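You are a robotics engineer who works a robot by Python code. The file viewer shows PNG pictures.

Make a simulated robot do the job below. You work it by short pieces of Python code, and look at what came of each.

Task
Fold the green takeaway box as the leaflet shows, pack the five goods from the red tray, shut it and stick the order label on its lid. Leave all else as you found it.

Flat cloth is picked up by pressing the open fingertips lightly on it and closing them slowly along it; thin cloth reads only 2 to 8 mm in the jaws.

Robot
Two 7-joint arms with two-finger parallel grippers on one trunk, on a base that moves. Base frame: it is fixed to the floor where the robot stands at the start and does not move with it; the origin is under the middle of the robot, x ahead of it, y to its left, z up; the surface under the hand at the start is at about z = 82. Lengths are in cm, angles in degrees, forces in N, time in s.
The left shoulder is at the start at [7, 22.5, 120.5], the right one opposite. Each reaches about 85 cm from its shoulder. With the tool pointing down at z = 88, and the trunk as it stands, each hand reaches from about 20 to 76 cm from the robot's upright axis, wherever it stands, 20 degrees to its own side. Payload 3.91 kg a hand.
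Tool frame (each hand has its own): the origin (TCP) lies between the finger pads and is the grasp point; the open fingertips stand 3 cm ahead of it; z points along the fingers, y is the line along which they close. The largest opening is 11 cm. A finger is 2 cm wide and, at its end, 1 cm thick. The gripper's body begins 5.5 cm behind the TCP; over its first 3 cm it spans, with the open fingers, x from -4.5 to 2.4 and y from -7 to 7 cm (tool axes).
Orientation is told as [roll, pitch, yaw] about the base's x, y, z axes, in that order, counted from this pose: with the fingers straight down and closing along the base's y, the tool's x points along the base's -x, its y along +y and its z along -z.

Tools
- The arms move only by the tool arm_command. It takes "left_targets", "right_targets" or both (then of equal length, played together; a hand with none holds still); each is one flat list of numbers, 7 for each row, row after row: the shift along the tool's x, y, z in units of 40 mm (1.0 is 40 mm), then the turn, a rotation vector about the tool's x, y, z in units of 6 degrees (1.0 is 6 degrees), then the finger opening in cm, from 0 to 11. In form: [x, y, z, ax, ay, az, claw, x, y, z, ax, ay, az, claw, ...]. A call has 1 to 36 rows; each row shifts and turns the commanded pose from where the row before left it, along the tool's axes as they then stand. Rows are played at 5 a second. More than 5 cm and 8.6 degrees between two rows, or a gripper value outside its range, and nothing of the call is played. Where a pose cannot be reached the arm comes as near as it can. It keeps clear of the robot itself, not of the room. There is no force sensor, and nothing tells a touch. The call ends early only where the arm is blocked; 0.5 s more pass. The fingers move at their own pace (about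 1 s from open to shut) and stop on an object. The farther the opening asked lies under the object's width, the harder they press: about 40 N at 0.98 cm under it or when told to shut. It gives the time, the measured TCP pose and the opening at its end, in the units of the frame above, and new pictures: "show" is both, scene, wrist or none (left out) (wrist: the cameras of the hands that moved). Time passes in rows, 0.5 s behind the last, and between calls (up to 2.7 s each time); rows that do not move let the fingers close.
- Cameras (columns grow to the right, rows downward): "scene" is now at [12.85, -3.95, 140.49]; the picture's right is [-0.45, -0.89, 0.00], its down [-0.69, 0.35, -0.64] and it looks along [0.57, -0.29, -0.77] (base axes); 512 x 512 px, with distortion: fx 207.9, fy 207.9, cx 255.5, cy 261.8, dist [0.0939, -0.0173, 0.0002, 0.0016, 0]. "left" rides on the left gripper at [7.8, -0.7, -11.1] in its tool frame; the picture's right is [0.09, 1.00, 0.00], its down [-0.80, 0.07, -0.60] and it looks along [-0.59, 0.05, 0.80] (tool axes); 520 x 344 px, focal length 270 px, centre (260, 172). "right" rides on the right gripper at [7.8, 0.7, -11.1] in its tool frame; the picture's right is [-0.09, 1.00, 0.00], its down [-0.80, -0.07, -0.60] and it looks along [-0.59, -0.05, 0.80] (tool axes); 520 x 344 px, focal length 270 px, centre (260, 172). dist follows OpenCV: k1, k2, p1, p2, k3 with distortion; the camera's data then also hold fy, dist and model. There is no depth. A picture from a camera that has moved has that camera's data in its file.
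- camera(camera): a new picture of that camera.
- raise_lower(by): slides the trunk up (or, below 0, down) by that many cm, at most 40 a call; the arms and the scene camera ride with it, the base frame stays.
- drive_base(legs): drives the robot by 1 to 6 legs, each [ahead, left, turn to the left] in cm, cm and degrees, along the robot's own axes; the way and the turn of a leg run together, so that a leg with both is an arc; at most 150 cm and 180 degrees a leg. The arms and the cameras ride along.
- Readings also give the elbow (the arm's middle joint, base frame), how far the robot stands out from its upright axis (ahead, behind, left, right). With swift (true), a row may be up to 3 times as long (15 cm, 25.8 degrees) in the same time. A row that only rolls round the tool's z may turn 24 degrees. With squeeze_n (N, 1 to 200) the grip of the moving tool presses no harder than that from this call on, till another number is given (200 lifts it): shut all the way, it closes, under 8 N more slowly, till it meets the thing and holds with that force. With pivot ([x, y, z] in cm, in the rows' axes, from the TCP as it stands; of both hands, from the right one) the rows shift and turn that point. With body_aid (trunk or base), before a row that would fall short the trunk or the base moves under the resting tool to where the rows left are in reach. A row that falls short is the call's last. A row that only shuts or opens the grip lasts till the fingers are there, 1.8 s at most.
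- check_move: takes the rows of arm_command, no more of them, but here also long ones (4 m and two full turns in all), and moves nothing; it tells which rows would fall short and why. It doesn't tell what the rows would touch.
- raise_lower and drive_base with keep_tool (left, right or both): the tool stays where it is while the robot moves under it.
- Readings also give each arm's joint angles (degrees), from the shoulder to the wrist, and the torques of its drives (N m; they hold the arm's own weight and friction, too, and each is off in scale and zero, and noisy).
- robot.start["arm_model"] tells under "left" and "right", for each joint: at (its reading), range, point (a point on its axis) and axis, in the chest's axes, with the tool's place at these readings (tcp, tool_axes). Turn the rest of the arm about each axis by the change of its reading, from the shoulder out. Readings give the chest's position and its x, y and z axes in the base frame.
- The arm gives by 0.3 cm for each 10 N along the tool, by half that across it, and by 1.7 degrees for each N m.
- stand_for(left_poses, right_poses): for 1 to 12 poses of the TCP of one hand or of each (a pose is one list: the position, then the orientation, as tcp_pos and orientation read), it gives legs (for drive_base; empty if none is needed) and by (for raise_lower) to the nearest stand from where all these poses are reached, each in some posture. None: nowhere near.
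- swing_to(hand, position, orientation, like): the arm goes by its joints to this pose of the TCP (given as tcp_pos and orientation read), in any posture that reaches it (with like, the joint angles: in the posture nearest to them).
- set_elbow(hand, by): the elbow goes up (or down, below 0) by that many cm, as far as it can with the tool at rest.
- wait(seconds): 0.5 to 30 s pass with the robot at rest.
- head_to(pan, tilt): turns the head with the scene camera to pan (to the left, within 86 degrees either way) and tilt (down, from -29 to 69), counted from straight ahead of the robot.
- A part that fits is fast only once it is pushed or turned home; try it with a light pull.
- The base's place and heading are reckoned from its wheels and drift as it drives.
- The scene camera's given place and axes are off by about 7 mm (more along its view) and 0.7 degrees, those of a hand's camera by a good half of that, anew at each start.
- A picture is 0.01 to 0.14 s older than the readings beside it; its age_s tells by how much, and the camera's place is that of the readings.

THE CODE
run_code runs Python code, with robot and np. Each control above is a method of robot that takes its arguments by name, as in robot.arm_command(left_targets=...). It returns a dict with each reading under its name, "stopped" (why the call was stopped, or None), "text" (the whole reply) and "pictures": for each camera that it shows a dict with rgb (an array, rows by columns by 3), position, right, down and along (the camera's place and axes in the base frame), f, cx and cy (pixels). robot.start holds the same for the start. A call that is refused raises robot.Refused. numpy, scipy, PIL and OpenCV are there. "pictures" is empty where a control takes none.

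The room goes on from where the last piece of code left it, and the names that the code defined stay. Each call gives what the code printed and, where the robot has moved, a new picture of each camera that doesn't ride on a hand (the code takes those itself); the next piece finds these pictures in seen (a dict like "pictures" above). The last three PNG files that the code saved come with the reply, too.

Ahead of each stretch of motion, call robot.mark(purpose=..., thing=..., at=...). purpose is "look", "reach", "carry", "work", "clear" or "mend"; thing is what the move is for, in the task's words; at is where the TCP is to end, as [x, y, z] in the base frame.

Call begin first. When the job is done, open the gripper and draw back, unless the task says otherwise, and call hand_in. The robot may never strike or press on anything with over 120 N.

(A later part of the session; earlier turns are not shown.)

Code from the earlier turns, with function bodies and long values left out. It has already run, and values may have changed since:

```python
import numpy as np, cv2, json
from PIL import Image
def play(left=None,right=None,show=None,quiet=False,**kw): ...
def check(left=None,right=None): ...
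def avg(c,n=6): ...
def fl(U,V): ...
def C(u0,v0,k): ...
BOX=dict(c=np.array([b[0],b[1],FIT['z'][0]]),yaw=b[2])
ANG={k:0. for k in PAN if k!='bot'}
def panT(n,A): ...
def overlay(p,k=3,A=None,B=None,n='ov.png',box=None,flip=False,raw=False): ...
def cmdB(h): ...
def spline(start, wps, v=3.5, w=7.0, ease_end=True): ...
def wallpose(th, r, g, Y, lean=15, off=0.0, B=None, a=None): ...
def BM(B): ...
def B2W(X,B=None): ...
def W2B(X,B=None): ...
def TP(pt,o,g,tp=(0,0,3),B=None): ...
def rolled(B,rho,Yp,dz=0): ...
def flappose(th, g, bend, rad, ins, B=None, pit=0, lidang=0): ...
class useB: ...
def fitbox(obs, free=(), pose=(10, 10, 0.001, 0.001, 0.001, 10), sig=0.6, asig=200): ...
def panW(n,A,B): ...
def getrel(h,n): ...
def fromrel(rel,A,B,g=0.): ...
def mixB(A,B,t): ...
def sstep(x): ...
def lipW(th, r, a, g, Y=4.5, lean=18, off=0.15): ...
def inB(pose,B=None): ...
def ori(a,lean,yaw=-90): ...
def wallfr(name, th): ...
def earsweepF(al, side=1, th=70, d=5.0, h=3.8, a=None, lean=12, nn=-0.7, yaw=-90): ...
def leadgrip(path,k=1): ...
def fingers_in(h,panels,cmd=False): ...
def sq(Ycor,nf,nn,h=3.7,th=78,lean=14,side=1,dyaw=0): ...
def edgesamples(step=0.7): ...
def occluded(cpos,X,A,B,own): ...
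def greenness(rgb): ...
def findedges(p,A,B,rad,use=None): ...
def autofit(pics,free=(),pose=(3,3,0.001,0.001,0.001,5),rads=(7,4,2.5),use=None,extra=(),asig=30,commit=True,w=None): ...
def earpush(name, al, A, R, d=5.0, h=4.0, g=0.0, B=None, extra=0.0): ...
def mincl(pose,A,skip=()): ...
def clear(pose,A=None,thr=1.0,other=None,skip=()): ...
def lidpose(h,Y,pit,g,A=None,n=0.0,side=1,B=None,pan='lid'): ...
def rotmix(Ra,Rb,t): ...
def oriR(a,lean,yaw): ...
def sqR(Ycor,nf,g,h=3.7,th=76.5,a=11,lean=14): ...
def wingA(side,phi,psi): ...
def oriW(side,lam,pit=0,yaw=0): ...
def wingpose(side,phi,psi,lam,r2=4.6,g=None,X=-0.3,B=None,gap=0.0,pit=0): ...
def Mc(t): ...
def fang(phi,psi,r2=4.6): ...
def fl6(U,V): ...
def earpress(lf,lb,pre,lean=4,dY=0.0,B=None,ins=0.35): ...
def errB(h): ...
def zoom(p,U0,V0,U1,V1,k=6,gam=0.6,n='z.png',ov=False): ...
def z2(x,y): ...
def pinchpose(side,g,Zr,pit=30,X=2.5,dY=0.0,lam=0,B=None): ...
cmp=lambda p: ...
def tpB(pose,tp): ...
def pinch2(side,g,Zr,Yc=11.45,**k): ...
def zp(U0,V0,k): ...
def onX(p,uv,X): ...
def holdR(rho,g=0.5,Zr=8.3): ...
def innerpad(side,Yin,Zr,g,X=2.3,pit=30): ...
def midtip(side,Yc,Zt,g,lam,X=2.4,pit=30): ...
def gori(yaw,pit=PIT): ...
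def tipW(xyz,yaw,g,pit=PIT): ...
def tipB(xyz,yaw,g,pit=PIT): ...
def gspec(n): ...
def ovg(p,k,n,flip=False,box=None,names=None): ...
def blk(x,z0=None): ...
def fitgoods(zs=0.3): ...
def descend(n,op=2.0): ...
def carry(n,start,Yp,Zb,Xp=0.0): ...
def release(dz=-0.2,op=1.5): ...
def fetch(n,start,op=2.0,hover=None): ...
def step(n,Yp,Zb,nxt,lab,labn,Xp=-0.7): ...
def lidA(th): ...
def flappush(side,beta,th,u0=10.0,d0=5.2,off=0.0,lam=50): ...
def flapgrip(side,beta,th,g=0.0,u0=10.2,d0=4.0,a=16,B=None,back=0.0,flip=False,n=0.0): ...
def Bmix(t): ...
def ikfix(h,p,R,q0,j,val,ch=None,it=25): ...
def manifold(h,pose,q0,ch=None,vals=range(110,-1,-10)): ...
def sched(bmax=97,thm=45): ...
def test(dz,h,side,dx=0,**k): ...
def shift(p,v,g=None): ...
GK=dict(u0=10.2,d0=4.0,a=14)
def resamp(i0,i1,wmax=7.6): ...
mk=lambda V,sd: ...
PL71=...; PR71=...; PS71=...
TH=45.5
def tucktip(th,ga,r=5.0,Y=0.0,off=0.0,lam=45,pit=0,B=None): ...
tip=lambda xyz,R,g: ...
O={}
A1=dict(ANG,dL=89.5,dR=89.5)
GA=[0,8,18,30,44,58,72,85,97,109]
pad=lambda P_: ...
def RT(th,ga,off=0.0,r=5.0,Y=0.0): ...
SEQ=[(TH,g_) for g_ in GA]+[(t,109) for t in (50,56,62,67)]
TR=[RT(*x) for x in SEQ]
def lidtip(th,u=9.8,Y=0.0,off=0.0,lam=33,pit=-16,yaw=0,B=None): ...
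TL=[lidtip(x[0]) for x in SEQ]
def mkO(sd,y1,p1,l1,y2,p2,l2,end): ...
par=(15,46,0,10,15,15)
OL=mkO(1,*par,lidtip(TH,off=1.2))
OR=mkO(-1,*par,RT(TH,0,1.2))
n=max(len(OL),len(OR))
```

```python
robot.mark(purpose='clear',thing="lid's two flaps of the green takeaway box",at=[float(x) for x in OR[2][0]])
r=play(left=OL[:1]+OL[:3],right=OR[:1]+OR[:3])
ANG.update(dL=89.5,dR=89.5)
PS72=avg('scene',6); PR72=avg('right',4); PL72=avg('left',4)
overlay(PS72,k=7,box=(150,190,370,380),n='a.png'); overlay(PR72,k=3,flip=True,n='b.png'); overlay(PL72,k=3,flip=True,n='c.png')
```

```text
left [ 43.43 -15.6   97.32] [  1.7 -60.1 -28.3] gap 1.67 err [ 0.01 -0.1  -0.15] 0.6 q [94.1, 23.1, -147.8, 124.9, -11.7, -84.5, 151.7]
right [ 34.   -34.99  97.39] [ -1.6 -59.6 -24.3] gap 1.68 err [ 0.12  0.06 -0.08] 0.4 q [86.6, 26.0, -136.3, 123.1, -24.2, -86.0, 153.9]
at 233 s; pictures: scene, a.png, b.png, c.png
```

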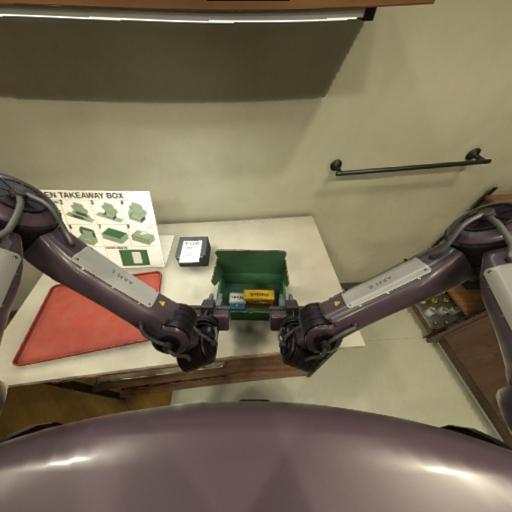

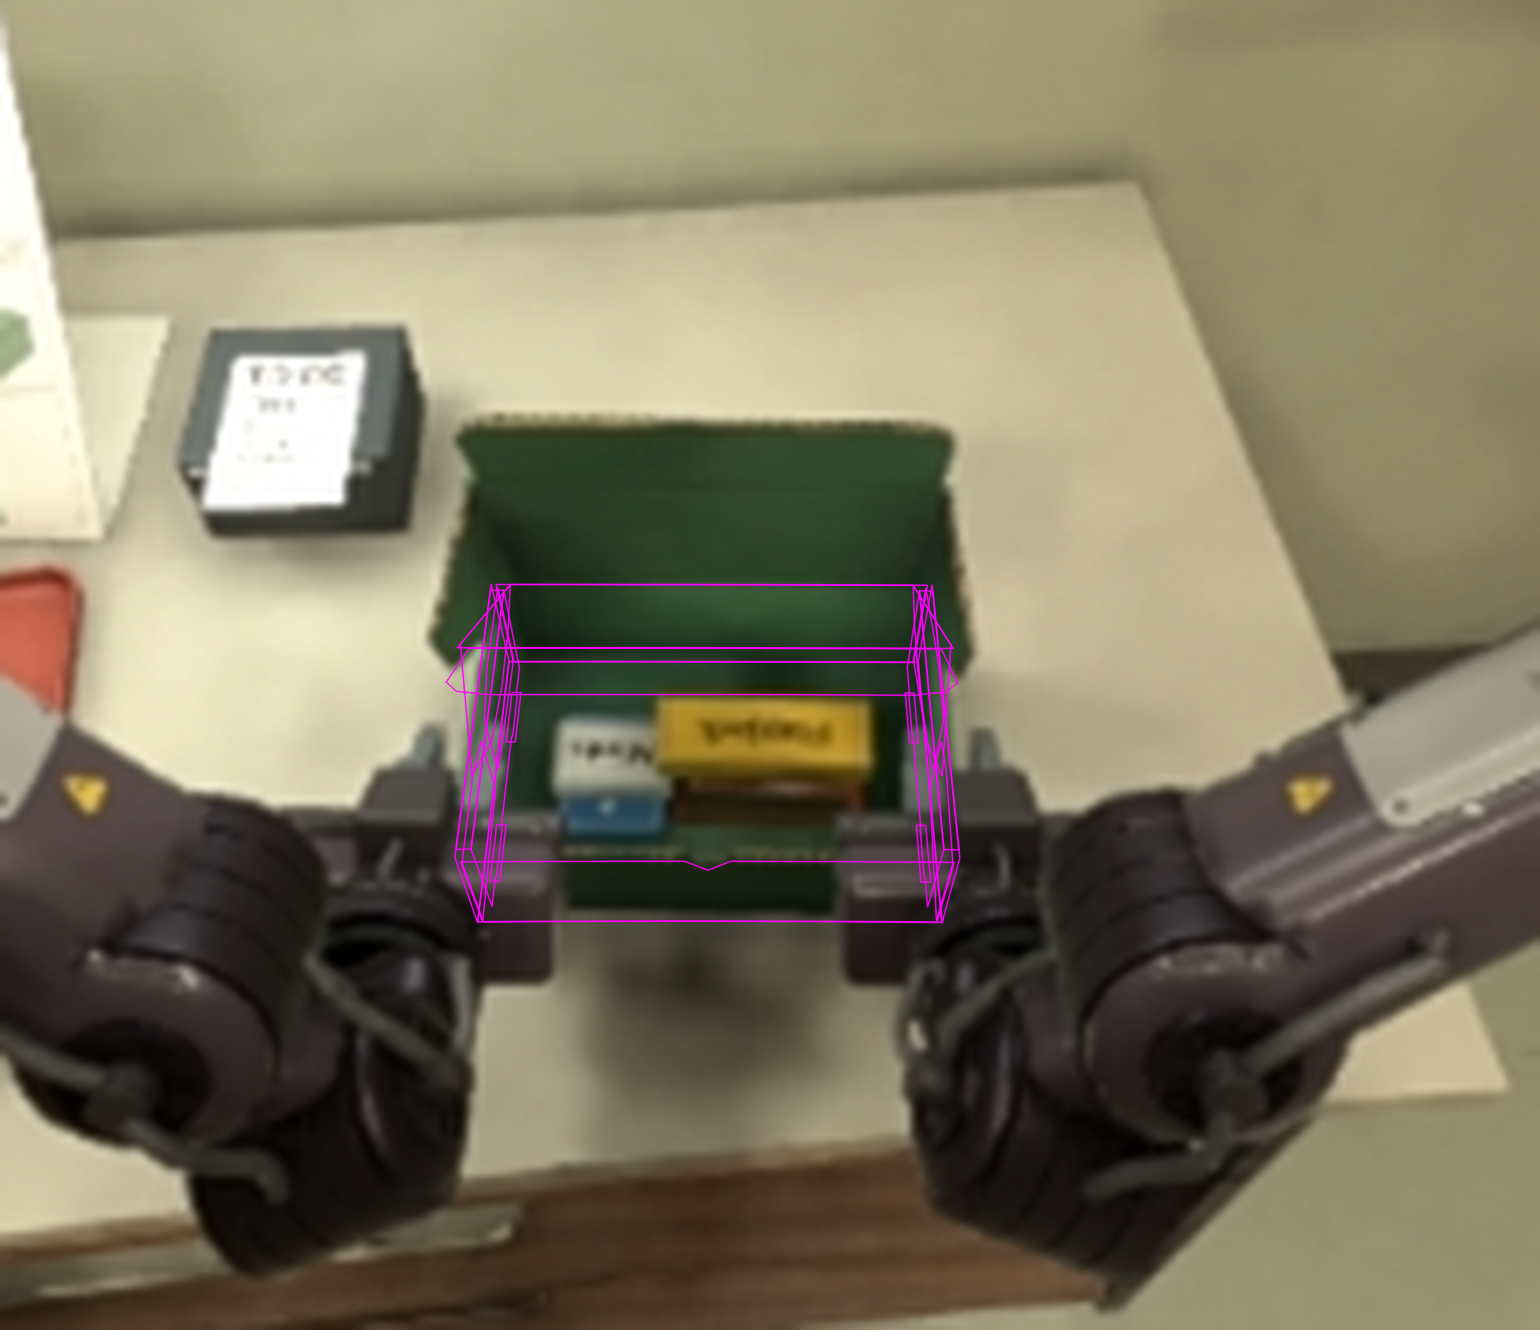

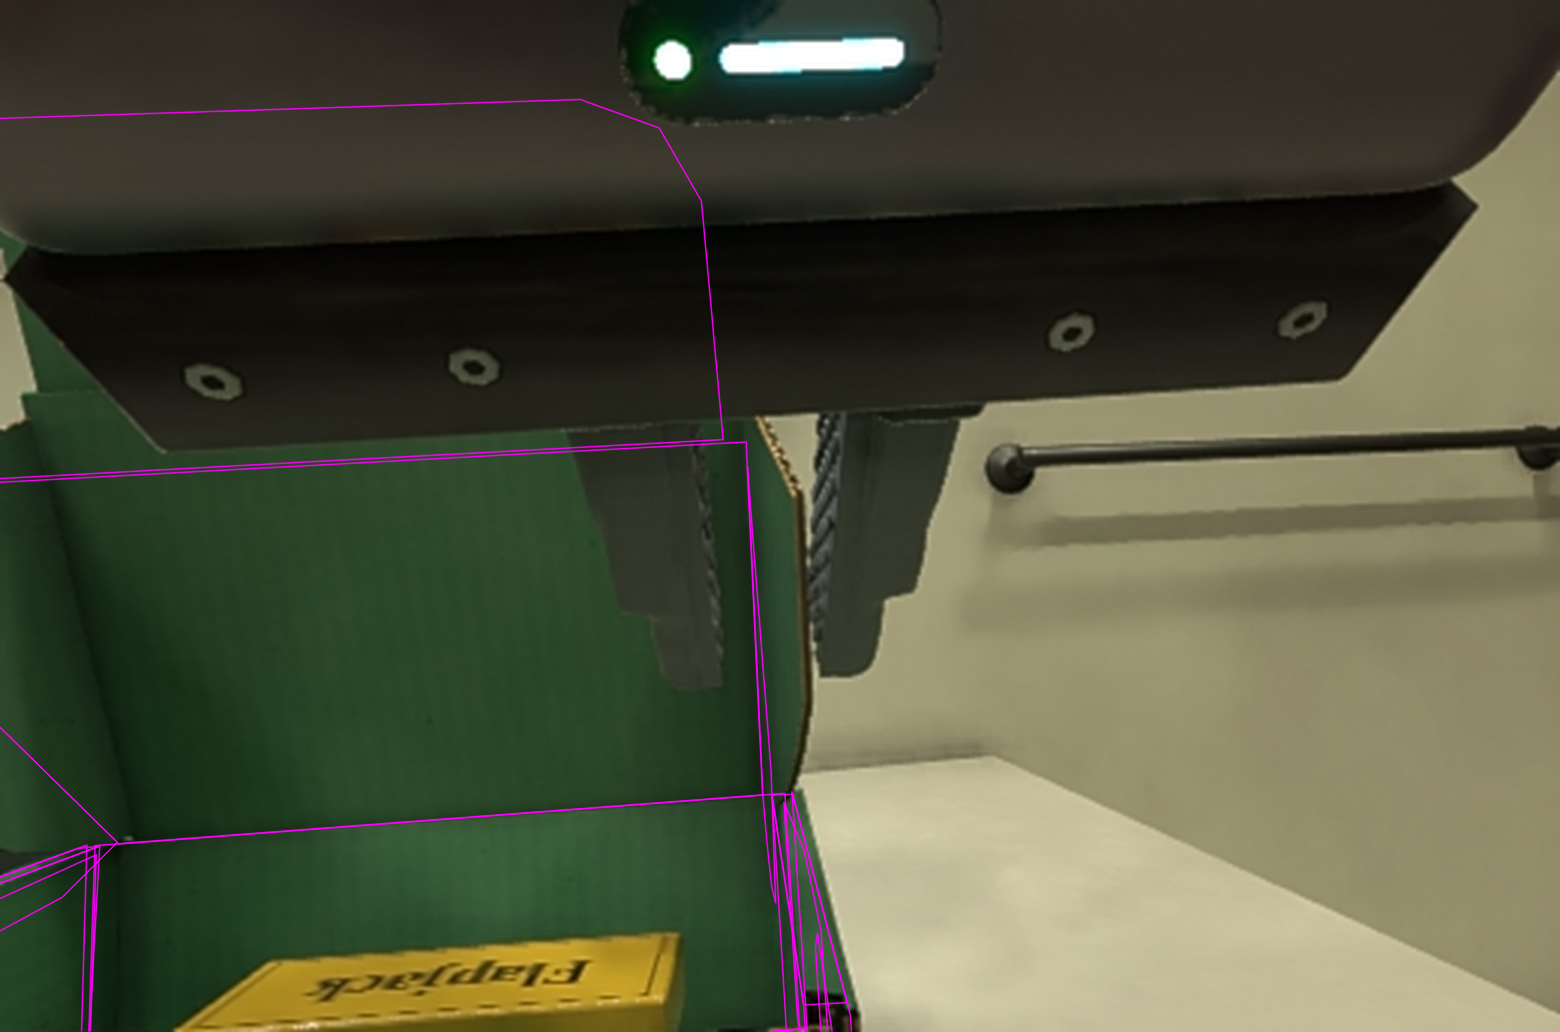

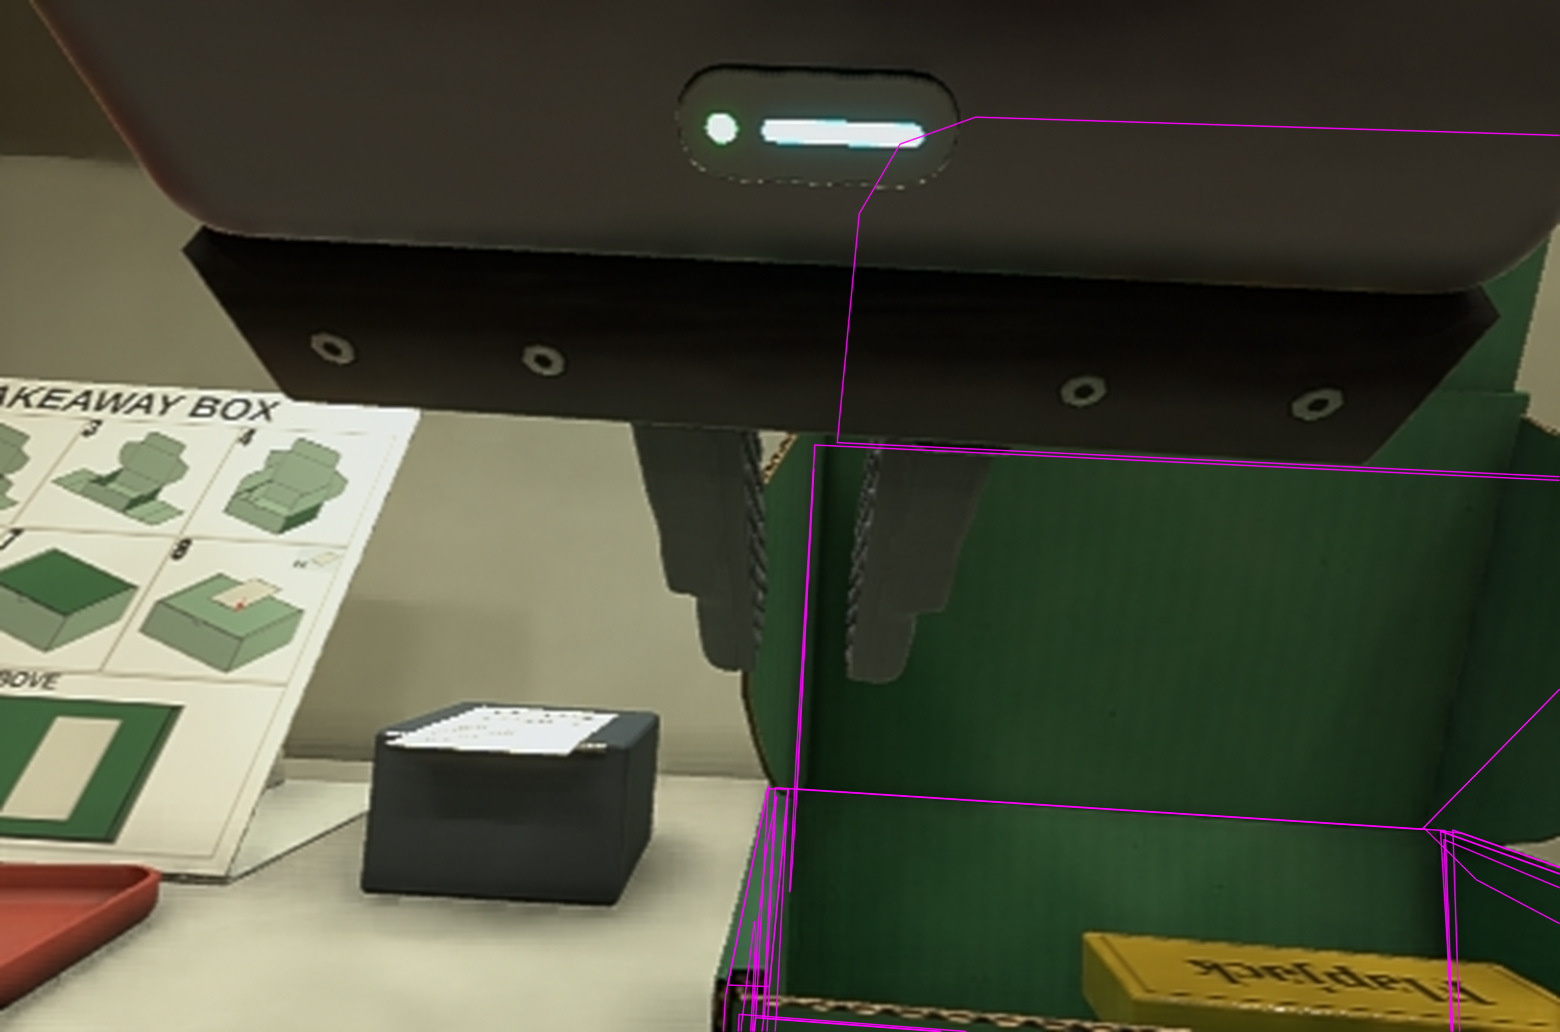

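```python
ANG.update(lid=lidA(18),dL=78,dR=80,tuck=0)
c7b=C(150,190,7)
obs=[(PS72,'dL',(27.05,17.5),c7b(428,637)),(PS72,'dR',(27.05,-17.5),c7b(975,652)),(PR72,'lid',(30.15,10.78),fl(22,395)),(PL72,'lid',(30.15,-10.78),fl(1527,395)),(PR72,'dR',(27.05,-17.5),fl(800,493))]
autofit([PS72,PR72,PL72],free=['lid','dL','dR','tuck'],asig=10,pose=(1,1,0.3,0.05,0.05,2),rads=(5,3,2.5),extra=obs)
print(BOX,ANG['bw']+ANG['lid']-90)
overlay(PS72,k=12,box=(200,235,300,330),n='a.png'); overlay(PR72,k=3,flip=True,n='b.png'); overlay(PL72,k=3,flip=True,n='c.png')
```

```text
shift [ 0.99 -0.09  0.57 -0.01  0.01 -0.74] sd [0.2  0.02 0.06 0.05 0.06 0.12] {'lid': (22.5, 0.8), 'dL': (75.7, 1.1), 'dR': (80.1, 0.3), 'tuck': (0.2, 1.3)} med res 0.28 {'s:dL': 9, 's:dR': 7, 's:sR': 7, 's:sL': 6, 's:lid': 21, 's:tuck': 41, 'r:dR': 4, 'r:oR': 20, 'r:sR': 19, 'r:lid': 2, 'r:tuck': 3, 'l:dL': 2, 'l:dR': 1, 'l:oL': 20, 'l:sR': 1, 'l:sL': 18, 'l:lid': 2, 'l:tuck': 4}
{'yaw': np.float64(-26.735551652960332), 'roll': np.float64(-0.010659284853296305), 'c': array([ 46.66, -29.28,  82.82]), 'pitch': np.float64(0.01381858080642338)} 22.050770195800283
at 233 s; pictures: a.png, b.png, c.png
```

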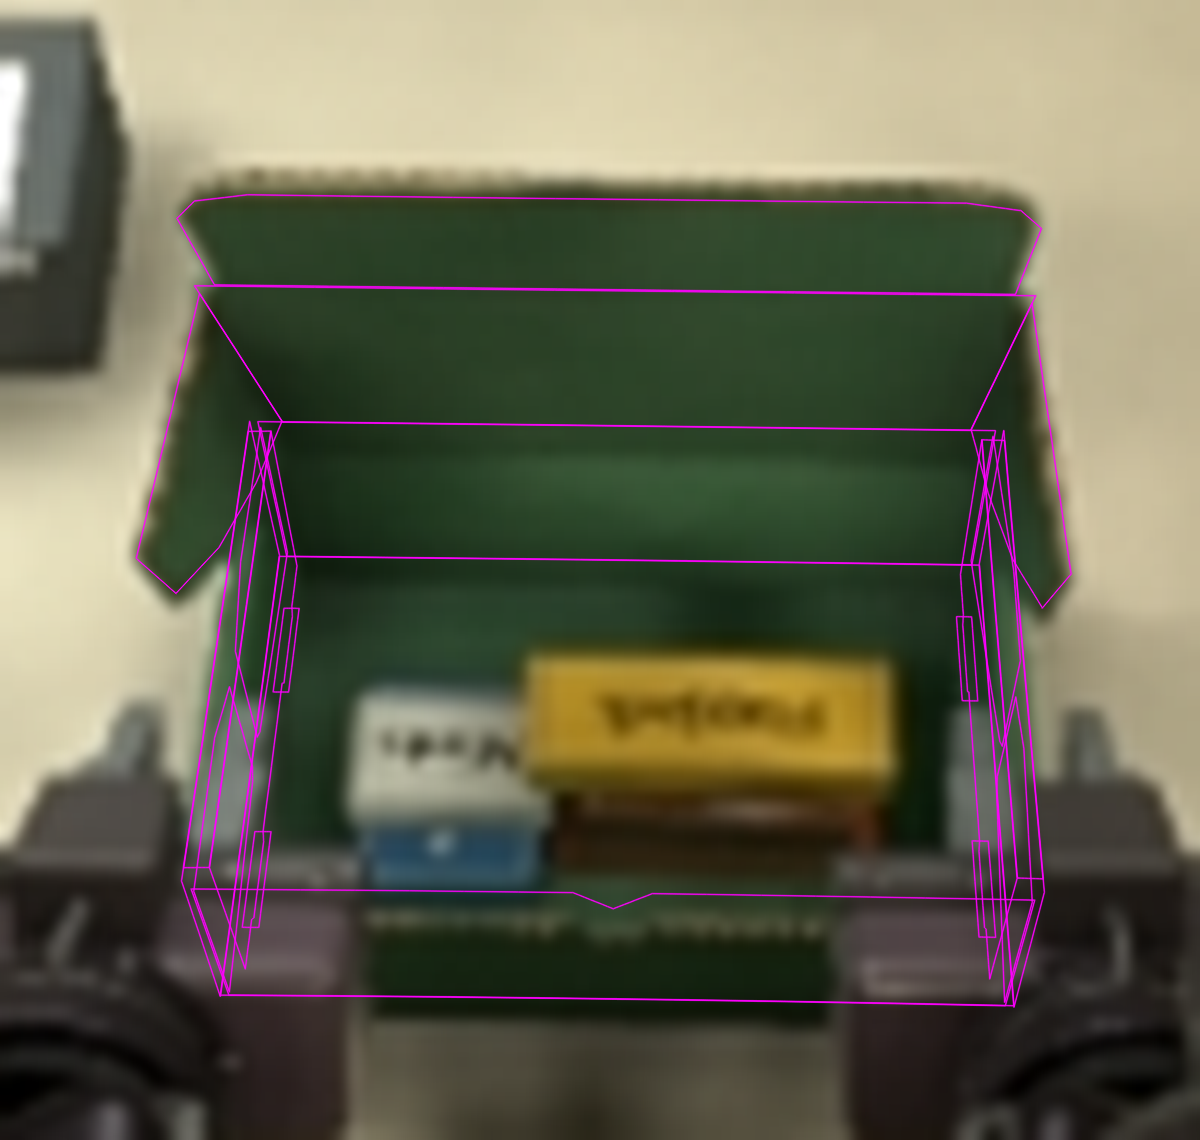

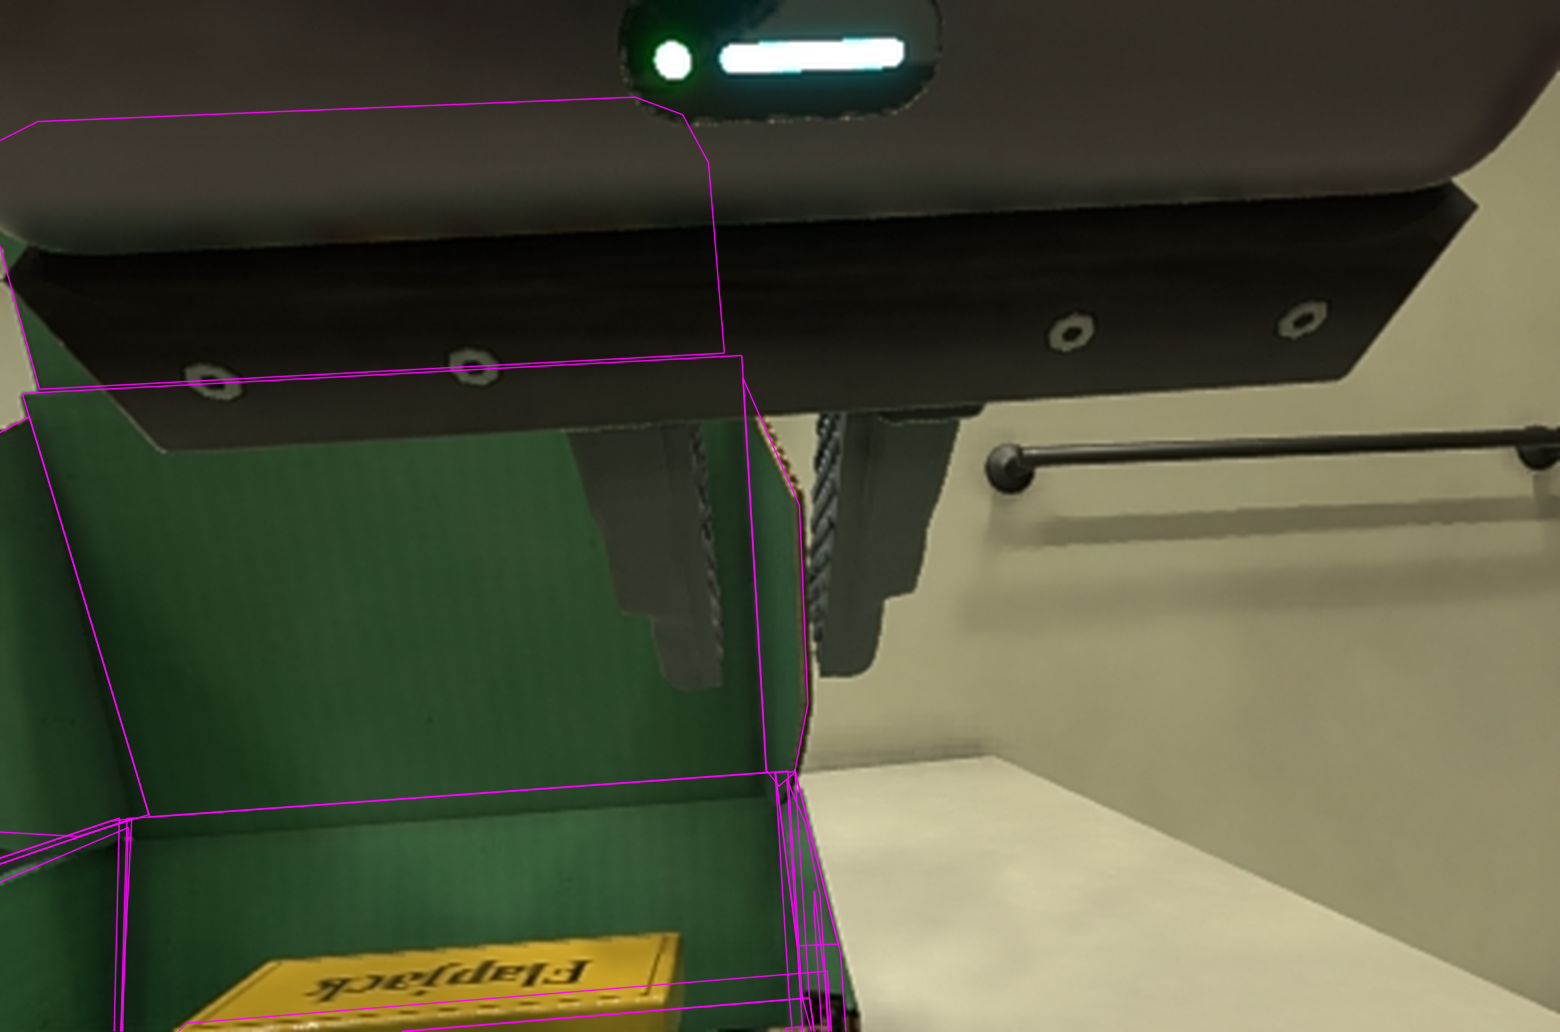

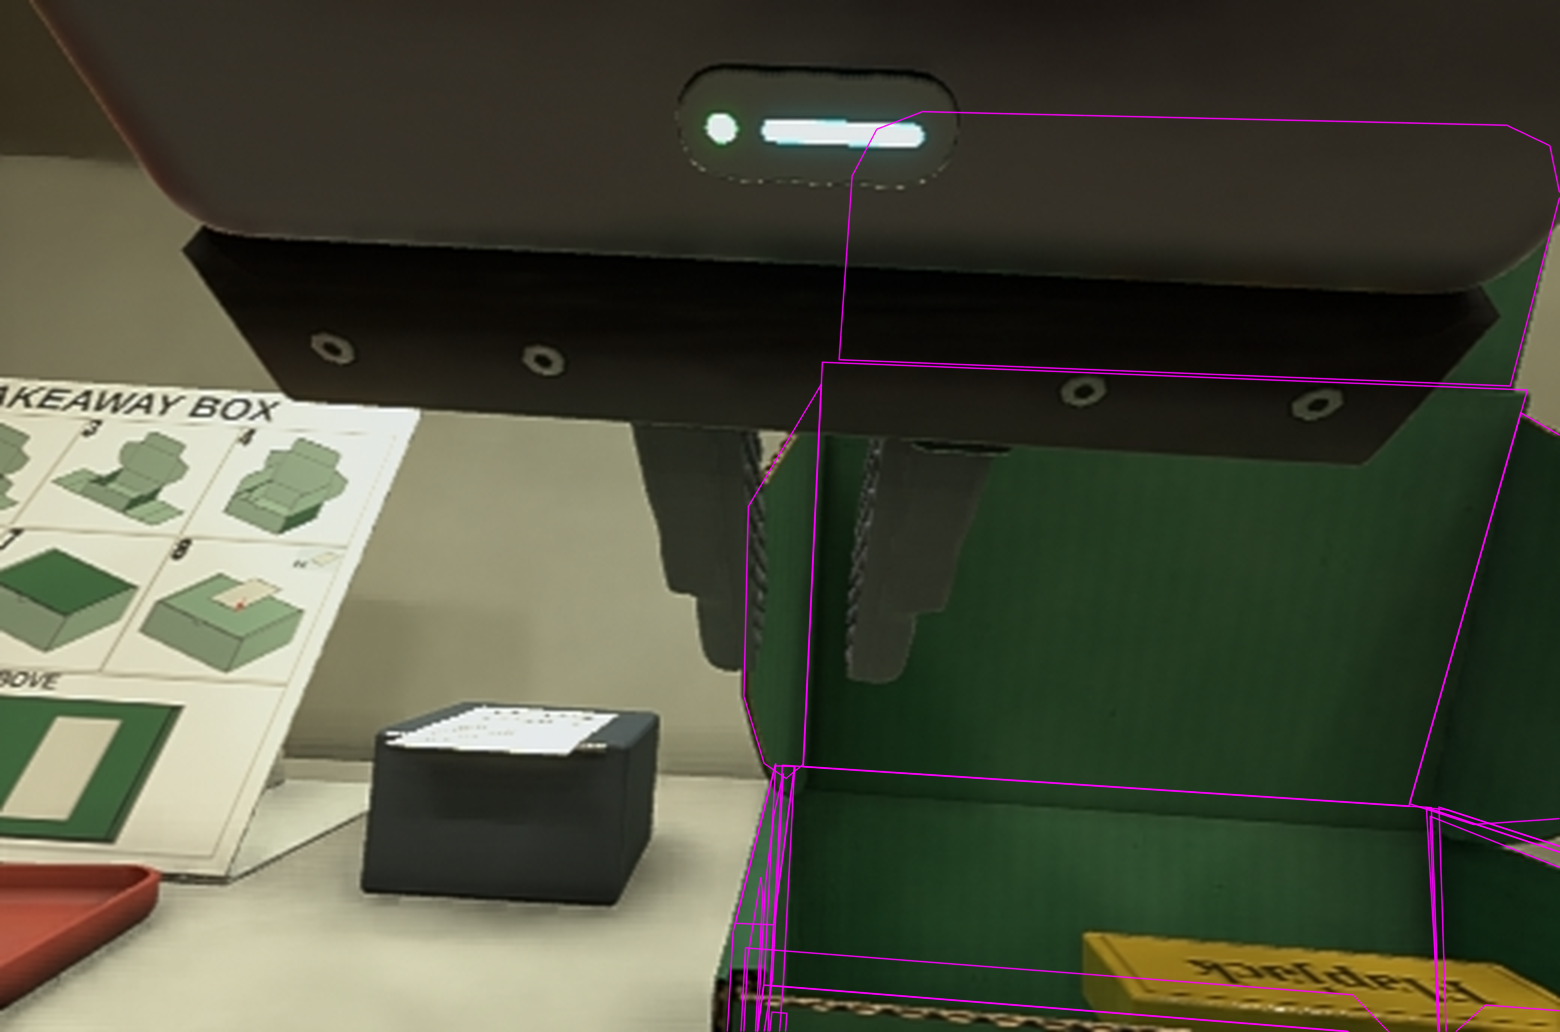

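```python
zoom(PL72,1320,690,1560,990,k=12,gam=0.45,n='a.png'); zoom(PR72,0,690,240,990,k=12,gam=0.45,n='b.png'); zoom(PL72,660,630,900,930,k=12,gam=0.5,n='c.png')
```

```text
at 233 s; pictures: a.png, b.png, c.png
```

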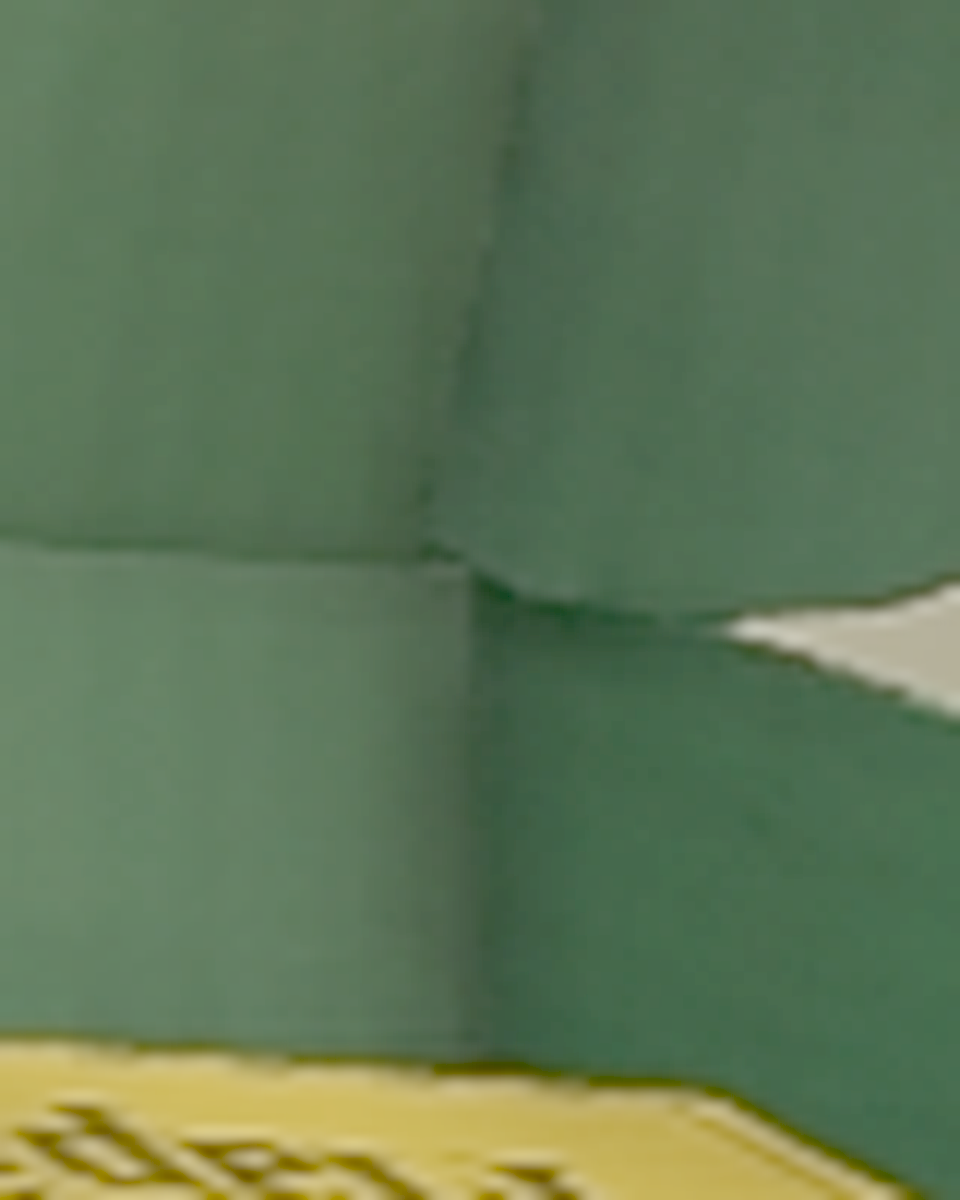

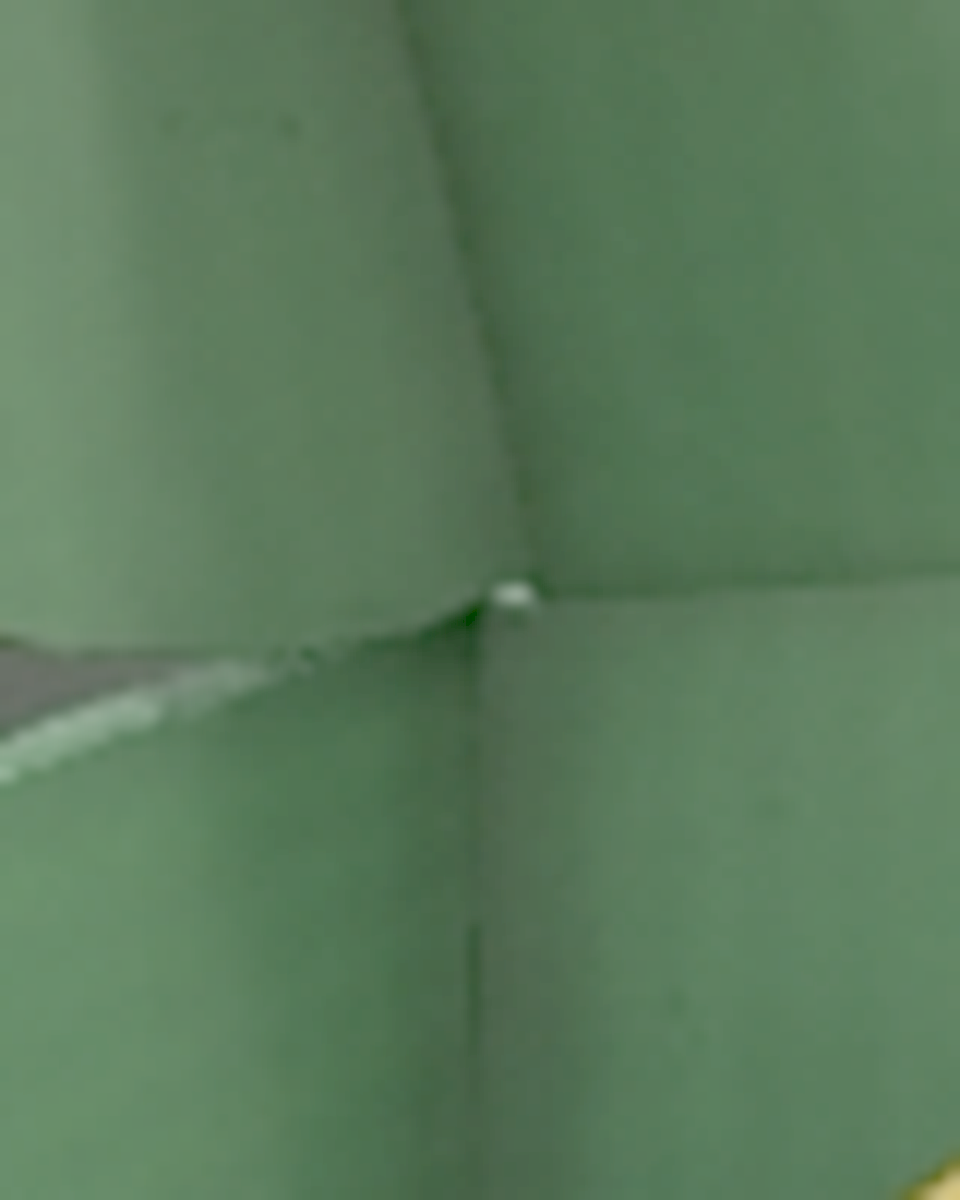

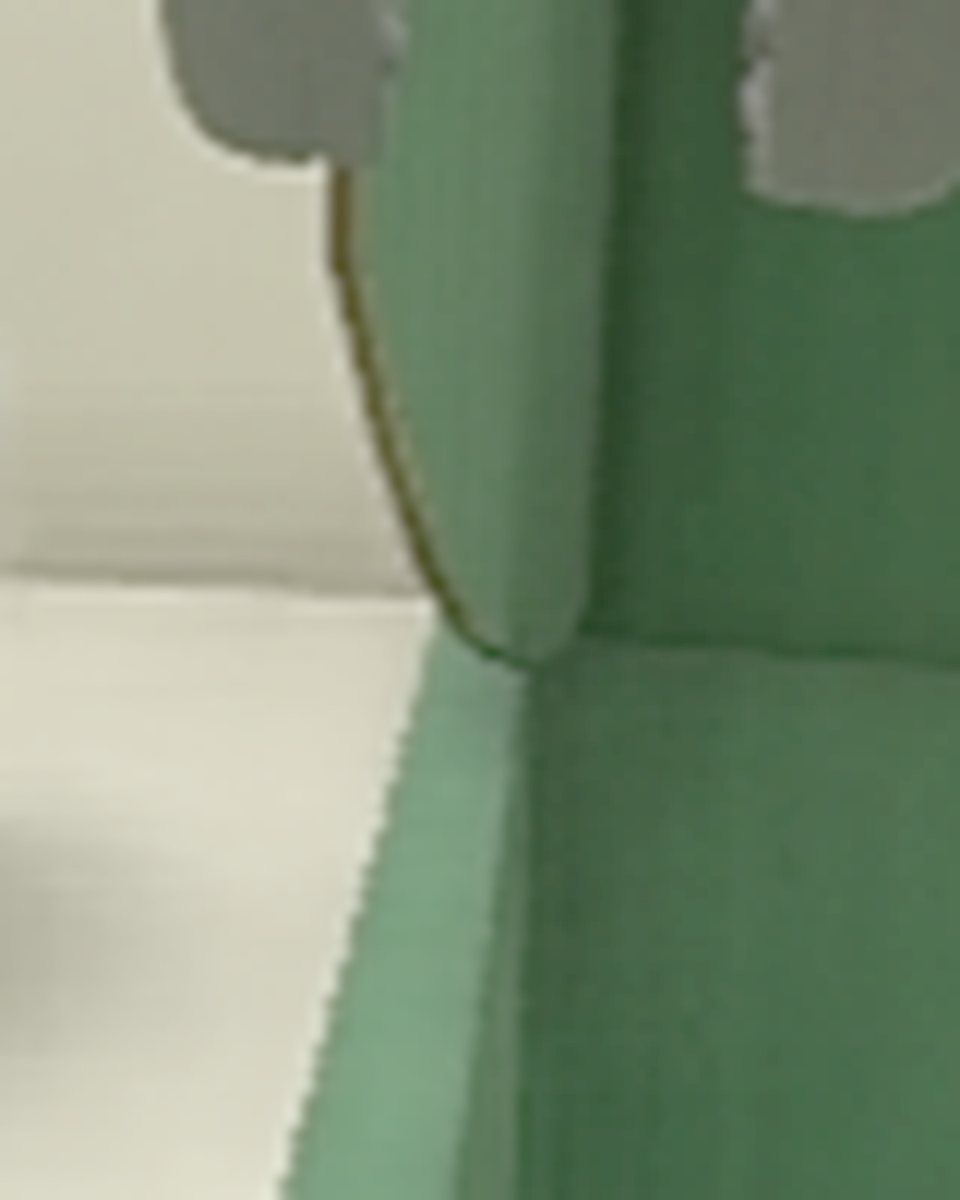

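```python
import inspect
PS73=avg('scene',6); PL73=avg('left',4); PR73=avg('right',4)
b=Bmix(1); BOX.update(dict(c=np.array(b['c']).copy(),yaw=-26.7,roll=0,pitch=0))
ANG['lid']=lidA(18)
overlay(PS73,k=5,box=(150,170,370,380),raw=True,n='s.png')
overlay(PL73,k=2,flip=True,raw=True,n='l.png')
overlay(PR73,k=2,flip=True,raw=True,n='r.png')
```

```text
at 233 s; pictures: s.png, l.png, r.png
```

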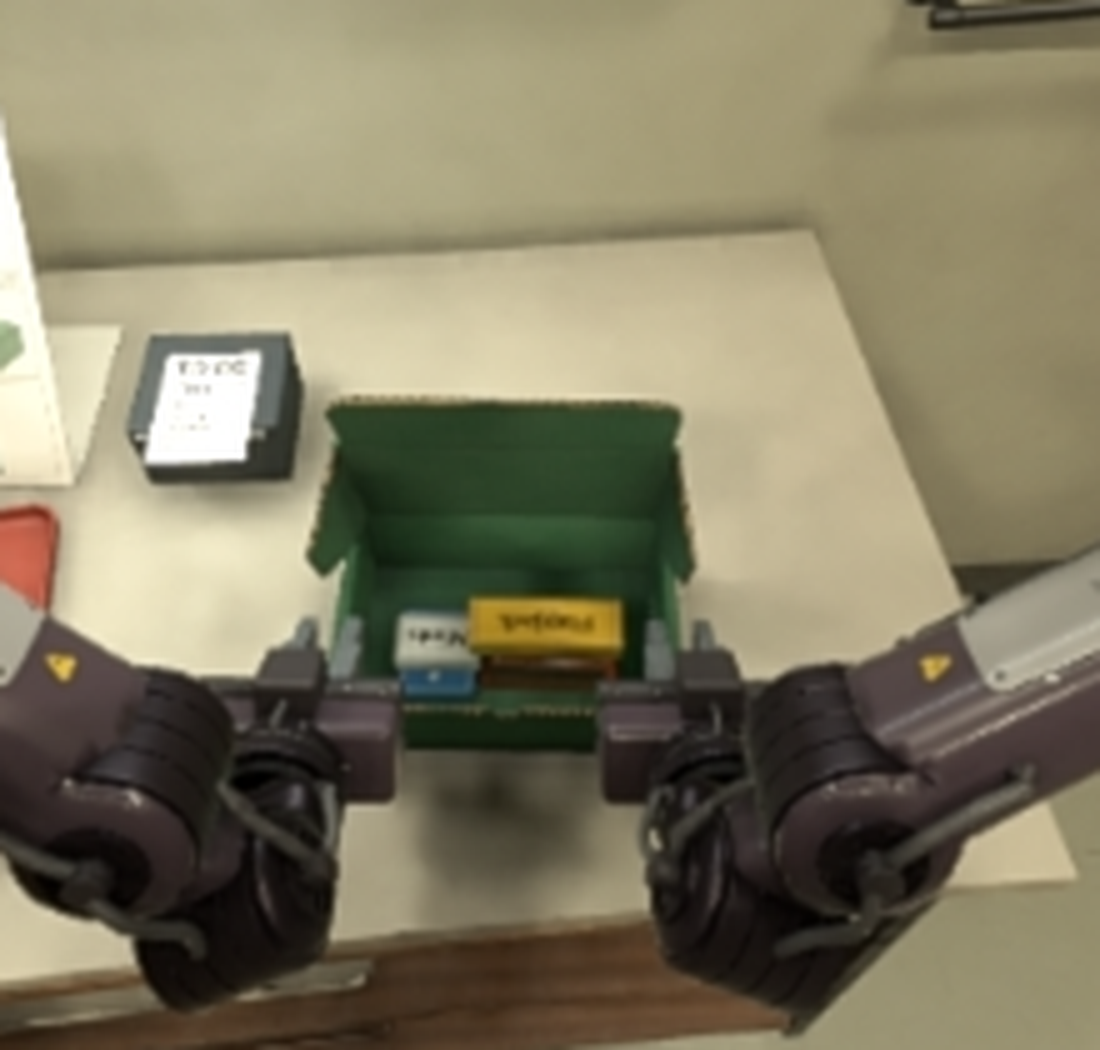

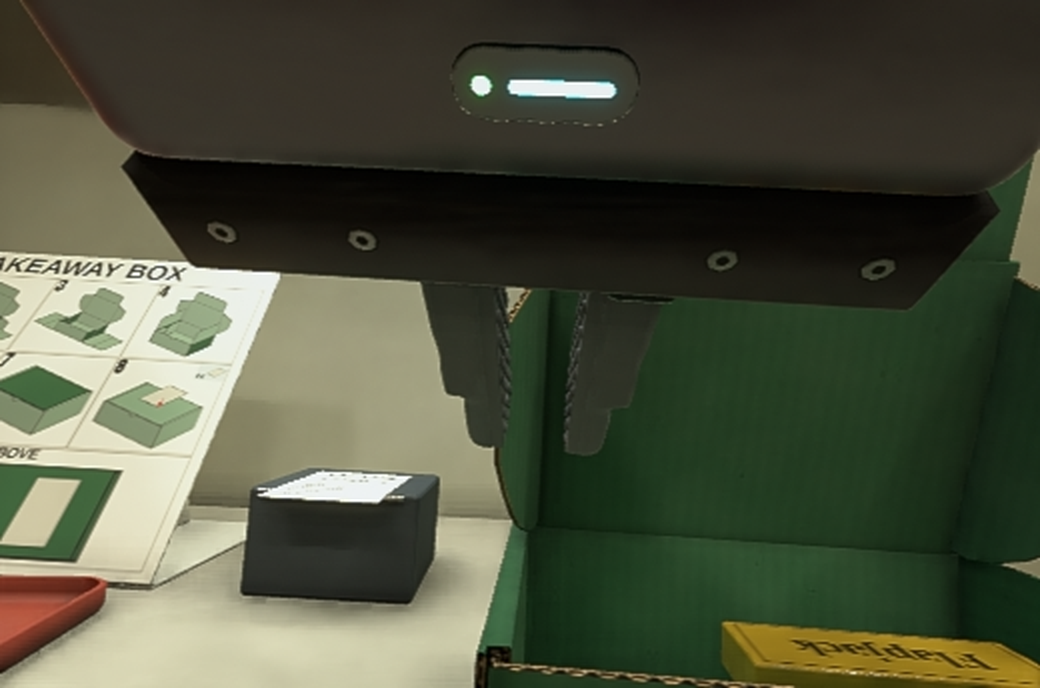

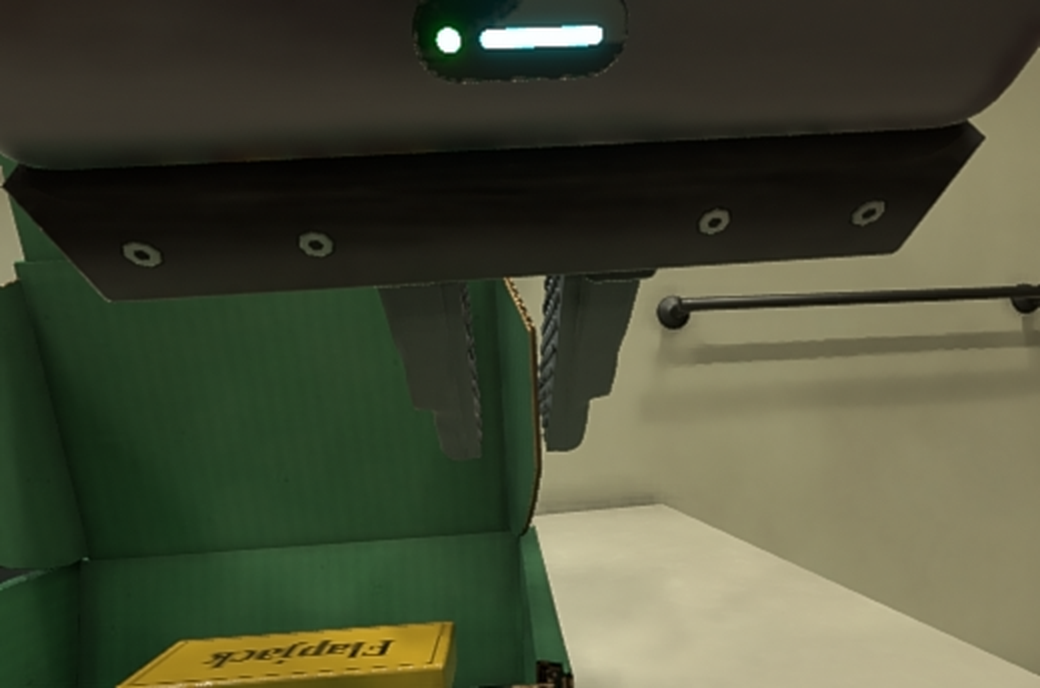

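```python
zoom(PL73,660,660,930,960,k=10,n='a.png'); zoom(PR73,660,660,930,960,k=10,n='b.png')
im=Image.new('RGB',(1800,1000)); im.paste(Image.open('a.png'),(0,0)); im.paste(Image.open('b.png'),(900,0)); im.save('ab.png')
zoom(PL73,1290,660,1560,960,k=10,n='a.png'); zoom(PR73,0,660,270,960,k=10,n='b.png')
im=Image.new('RGB',(1800,1000)); im.paste(Image.open('b.png'),(0,0)); im.paste(Image.open('a.png'),(900,0)); im.save('cd.png')
import os; os.remove('a.png'); os.remove('b.png')
```

```text
at 233 s; pictures: ab.png, cd.png
```

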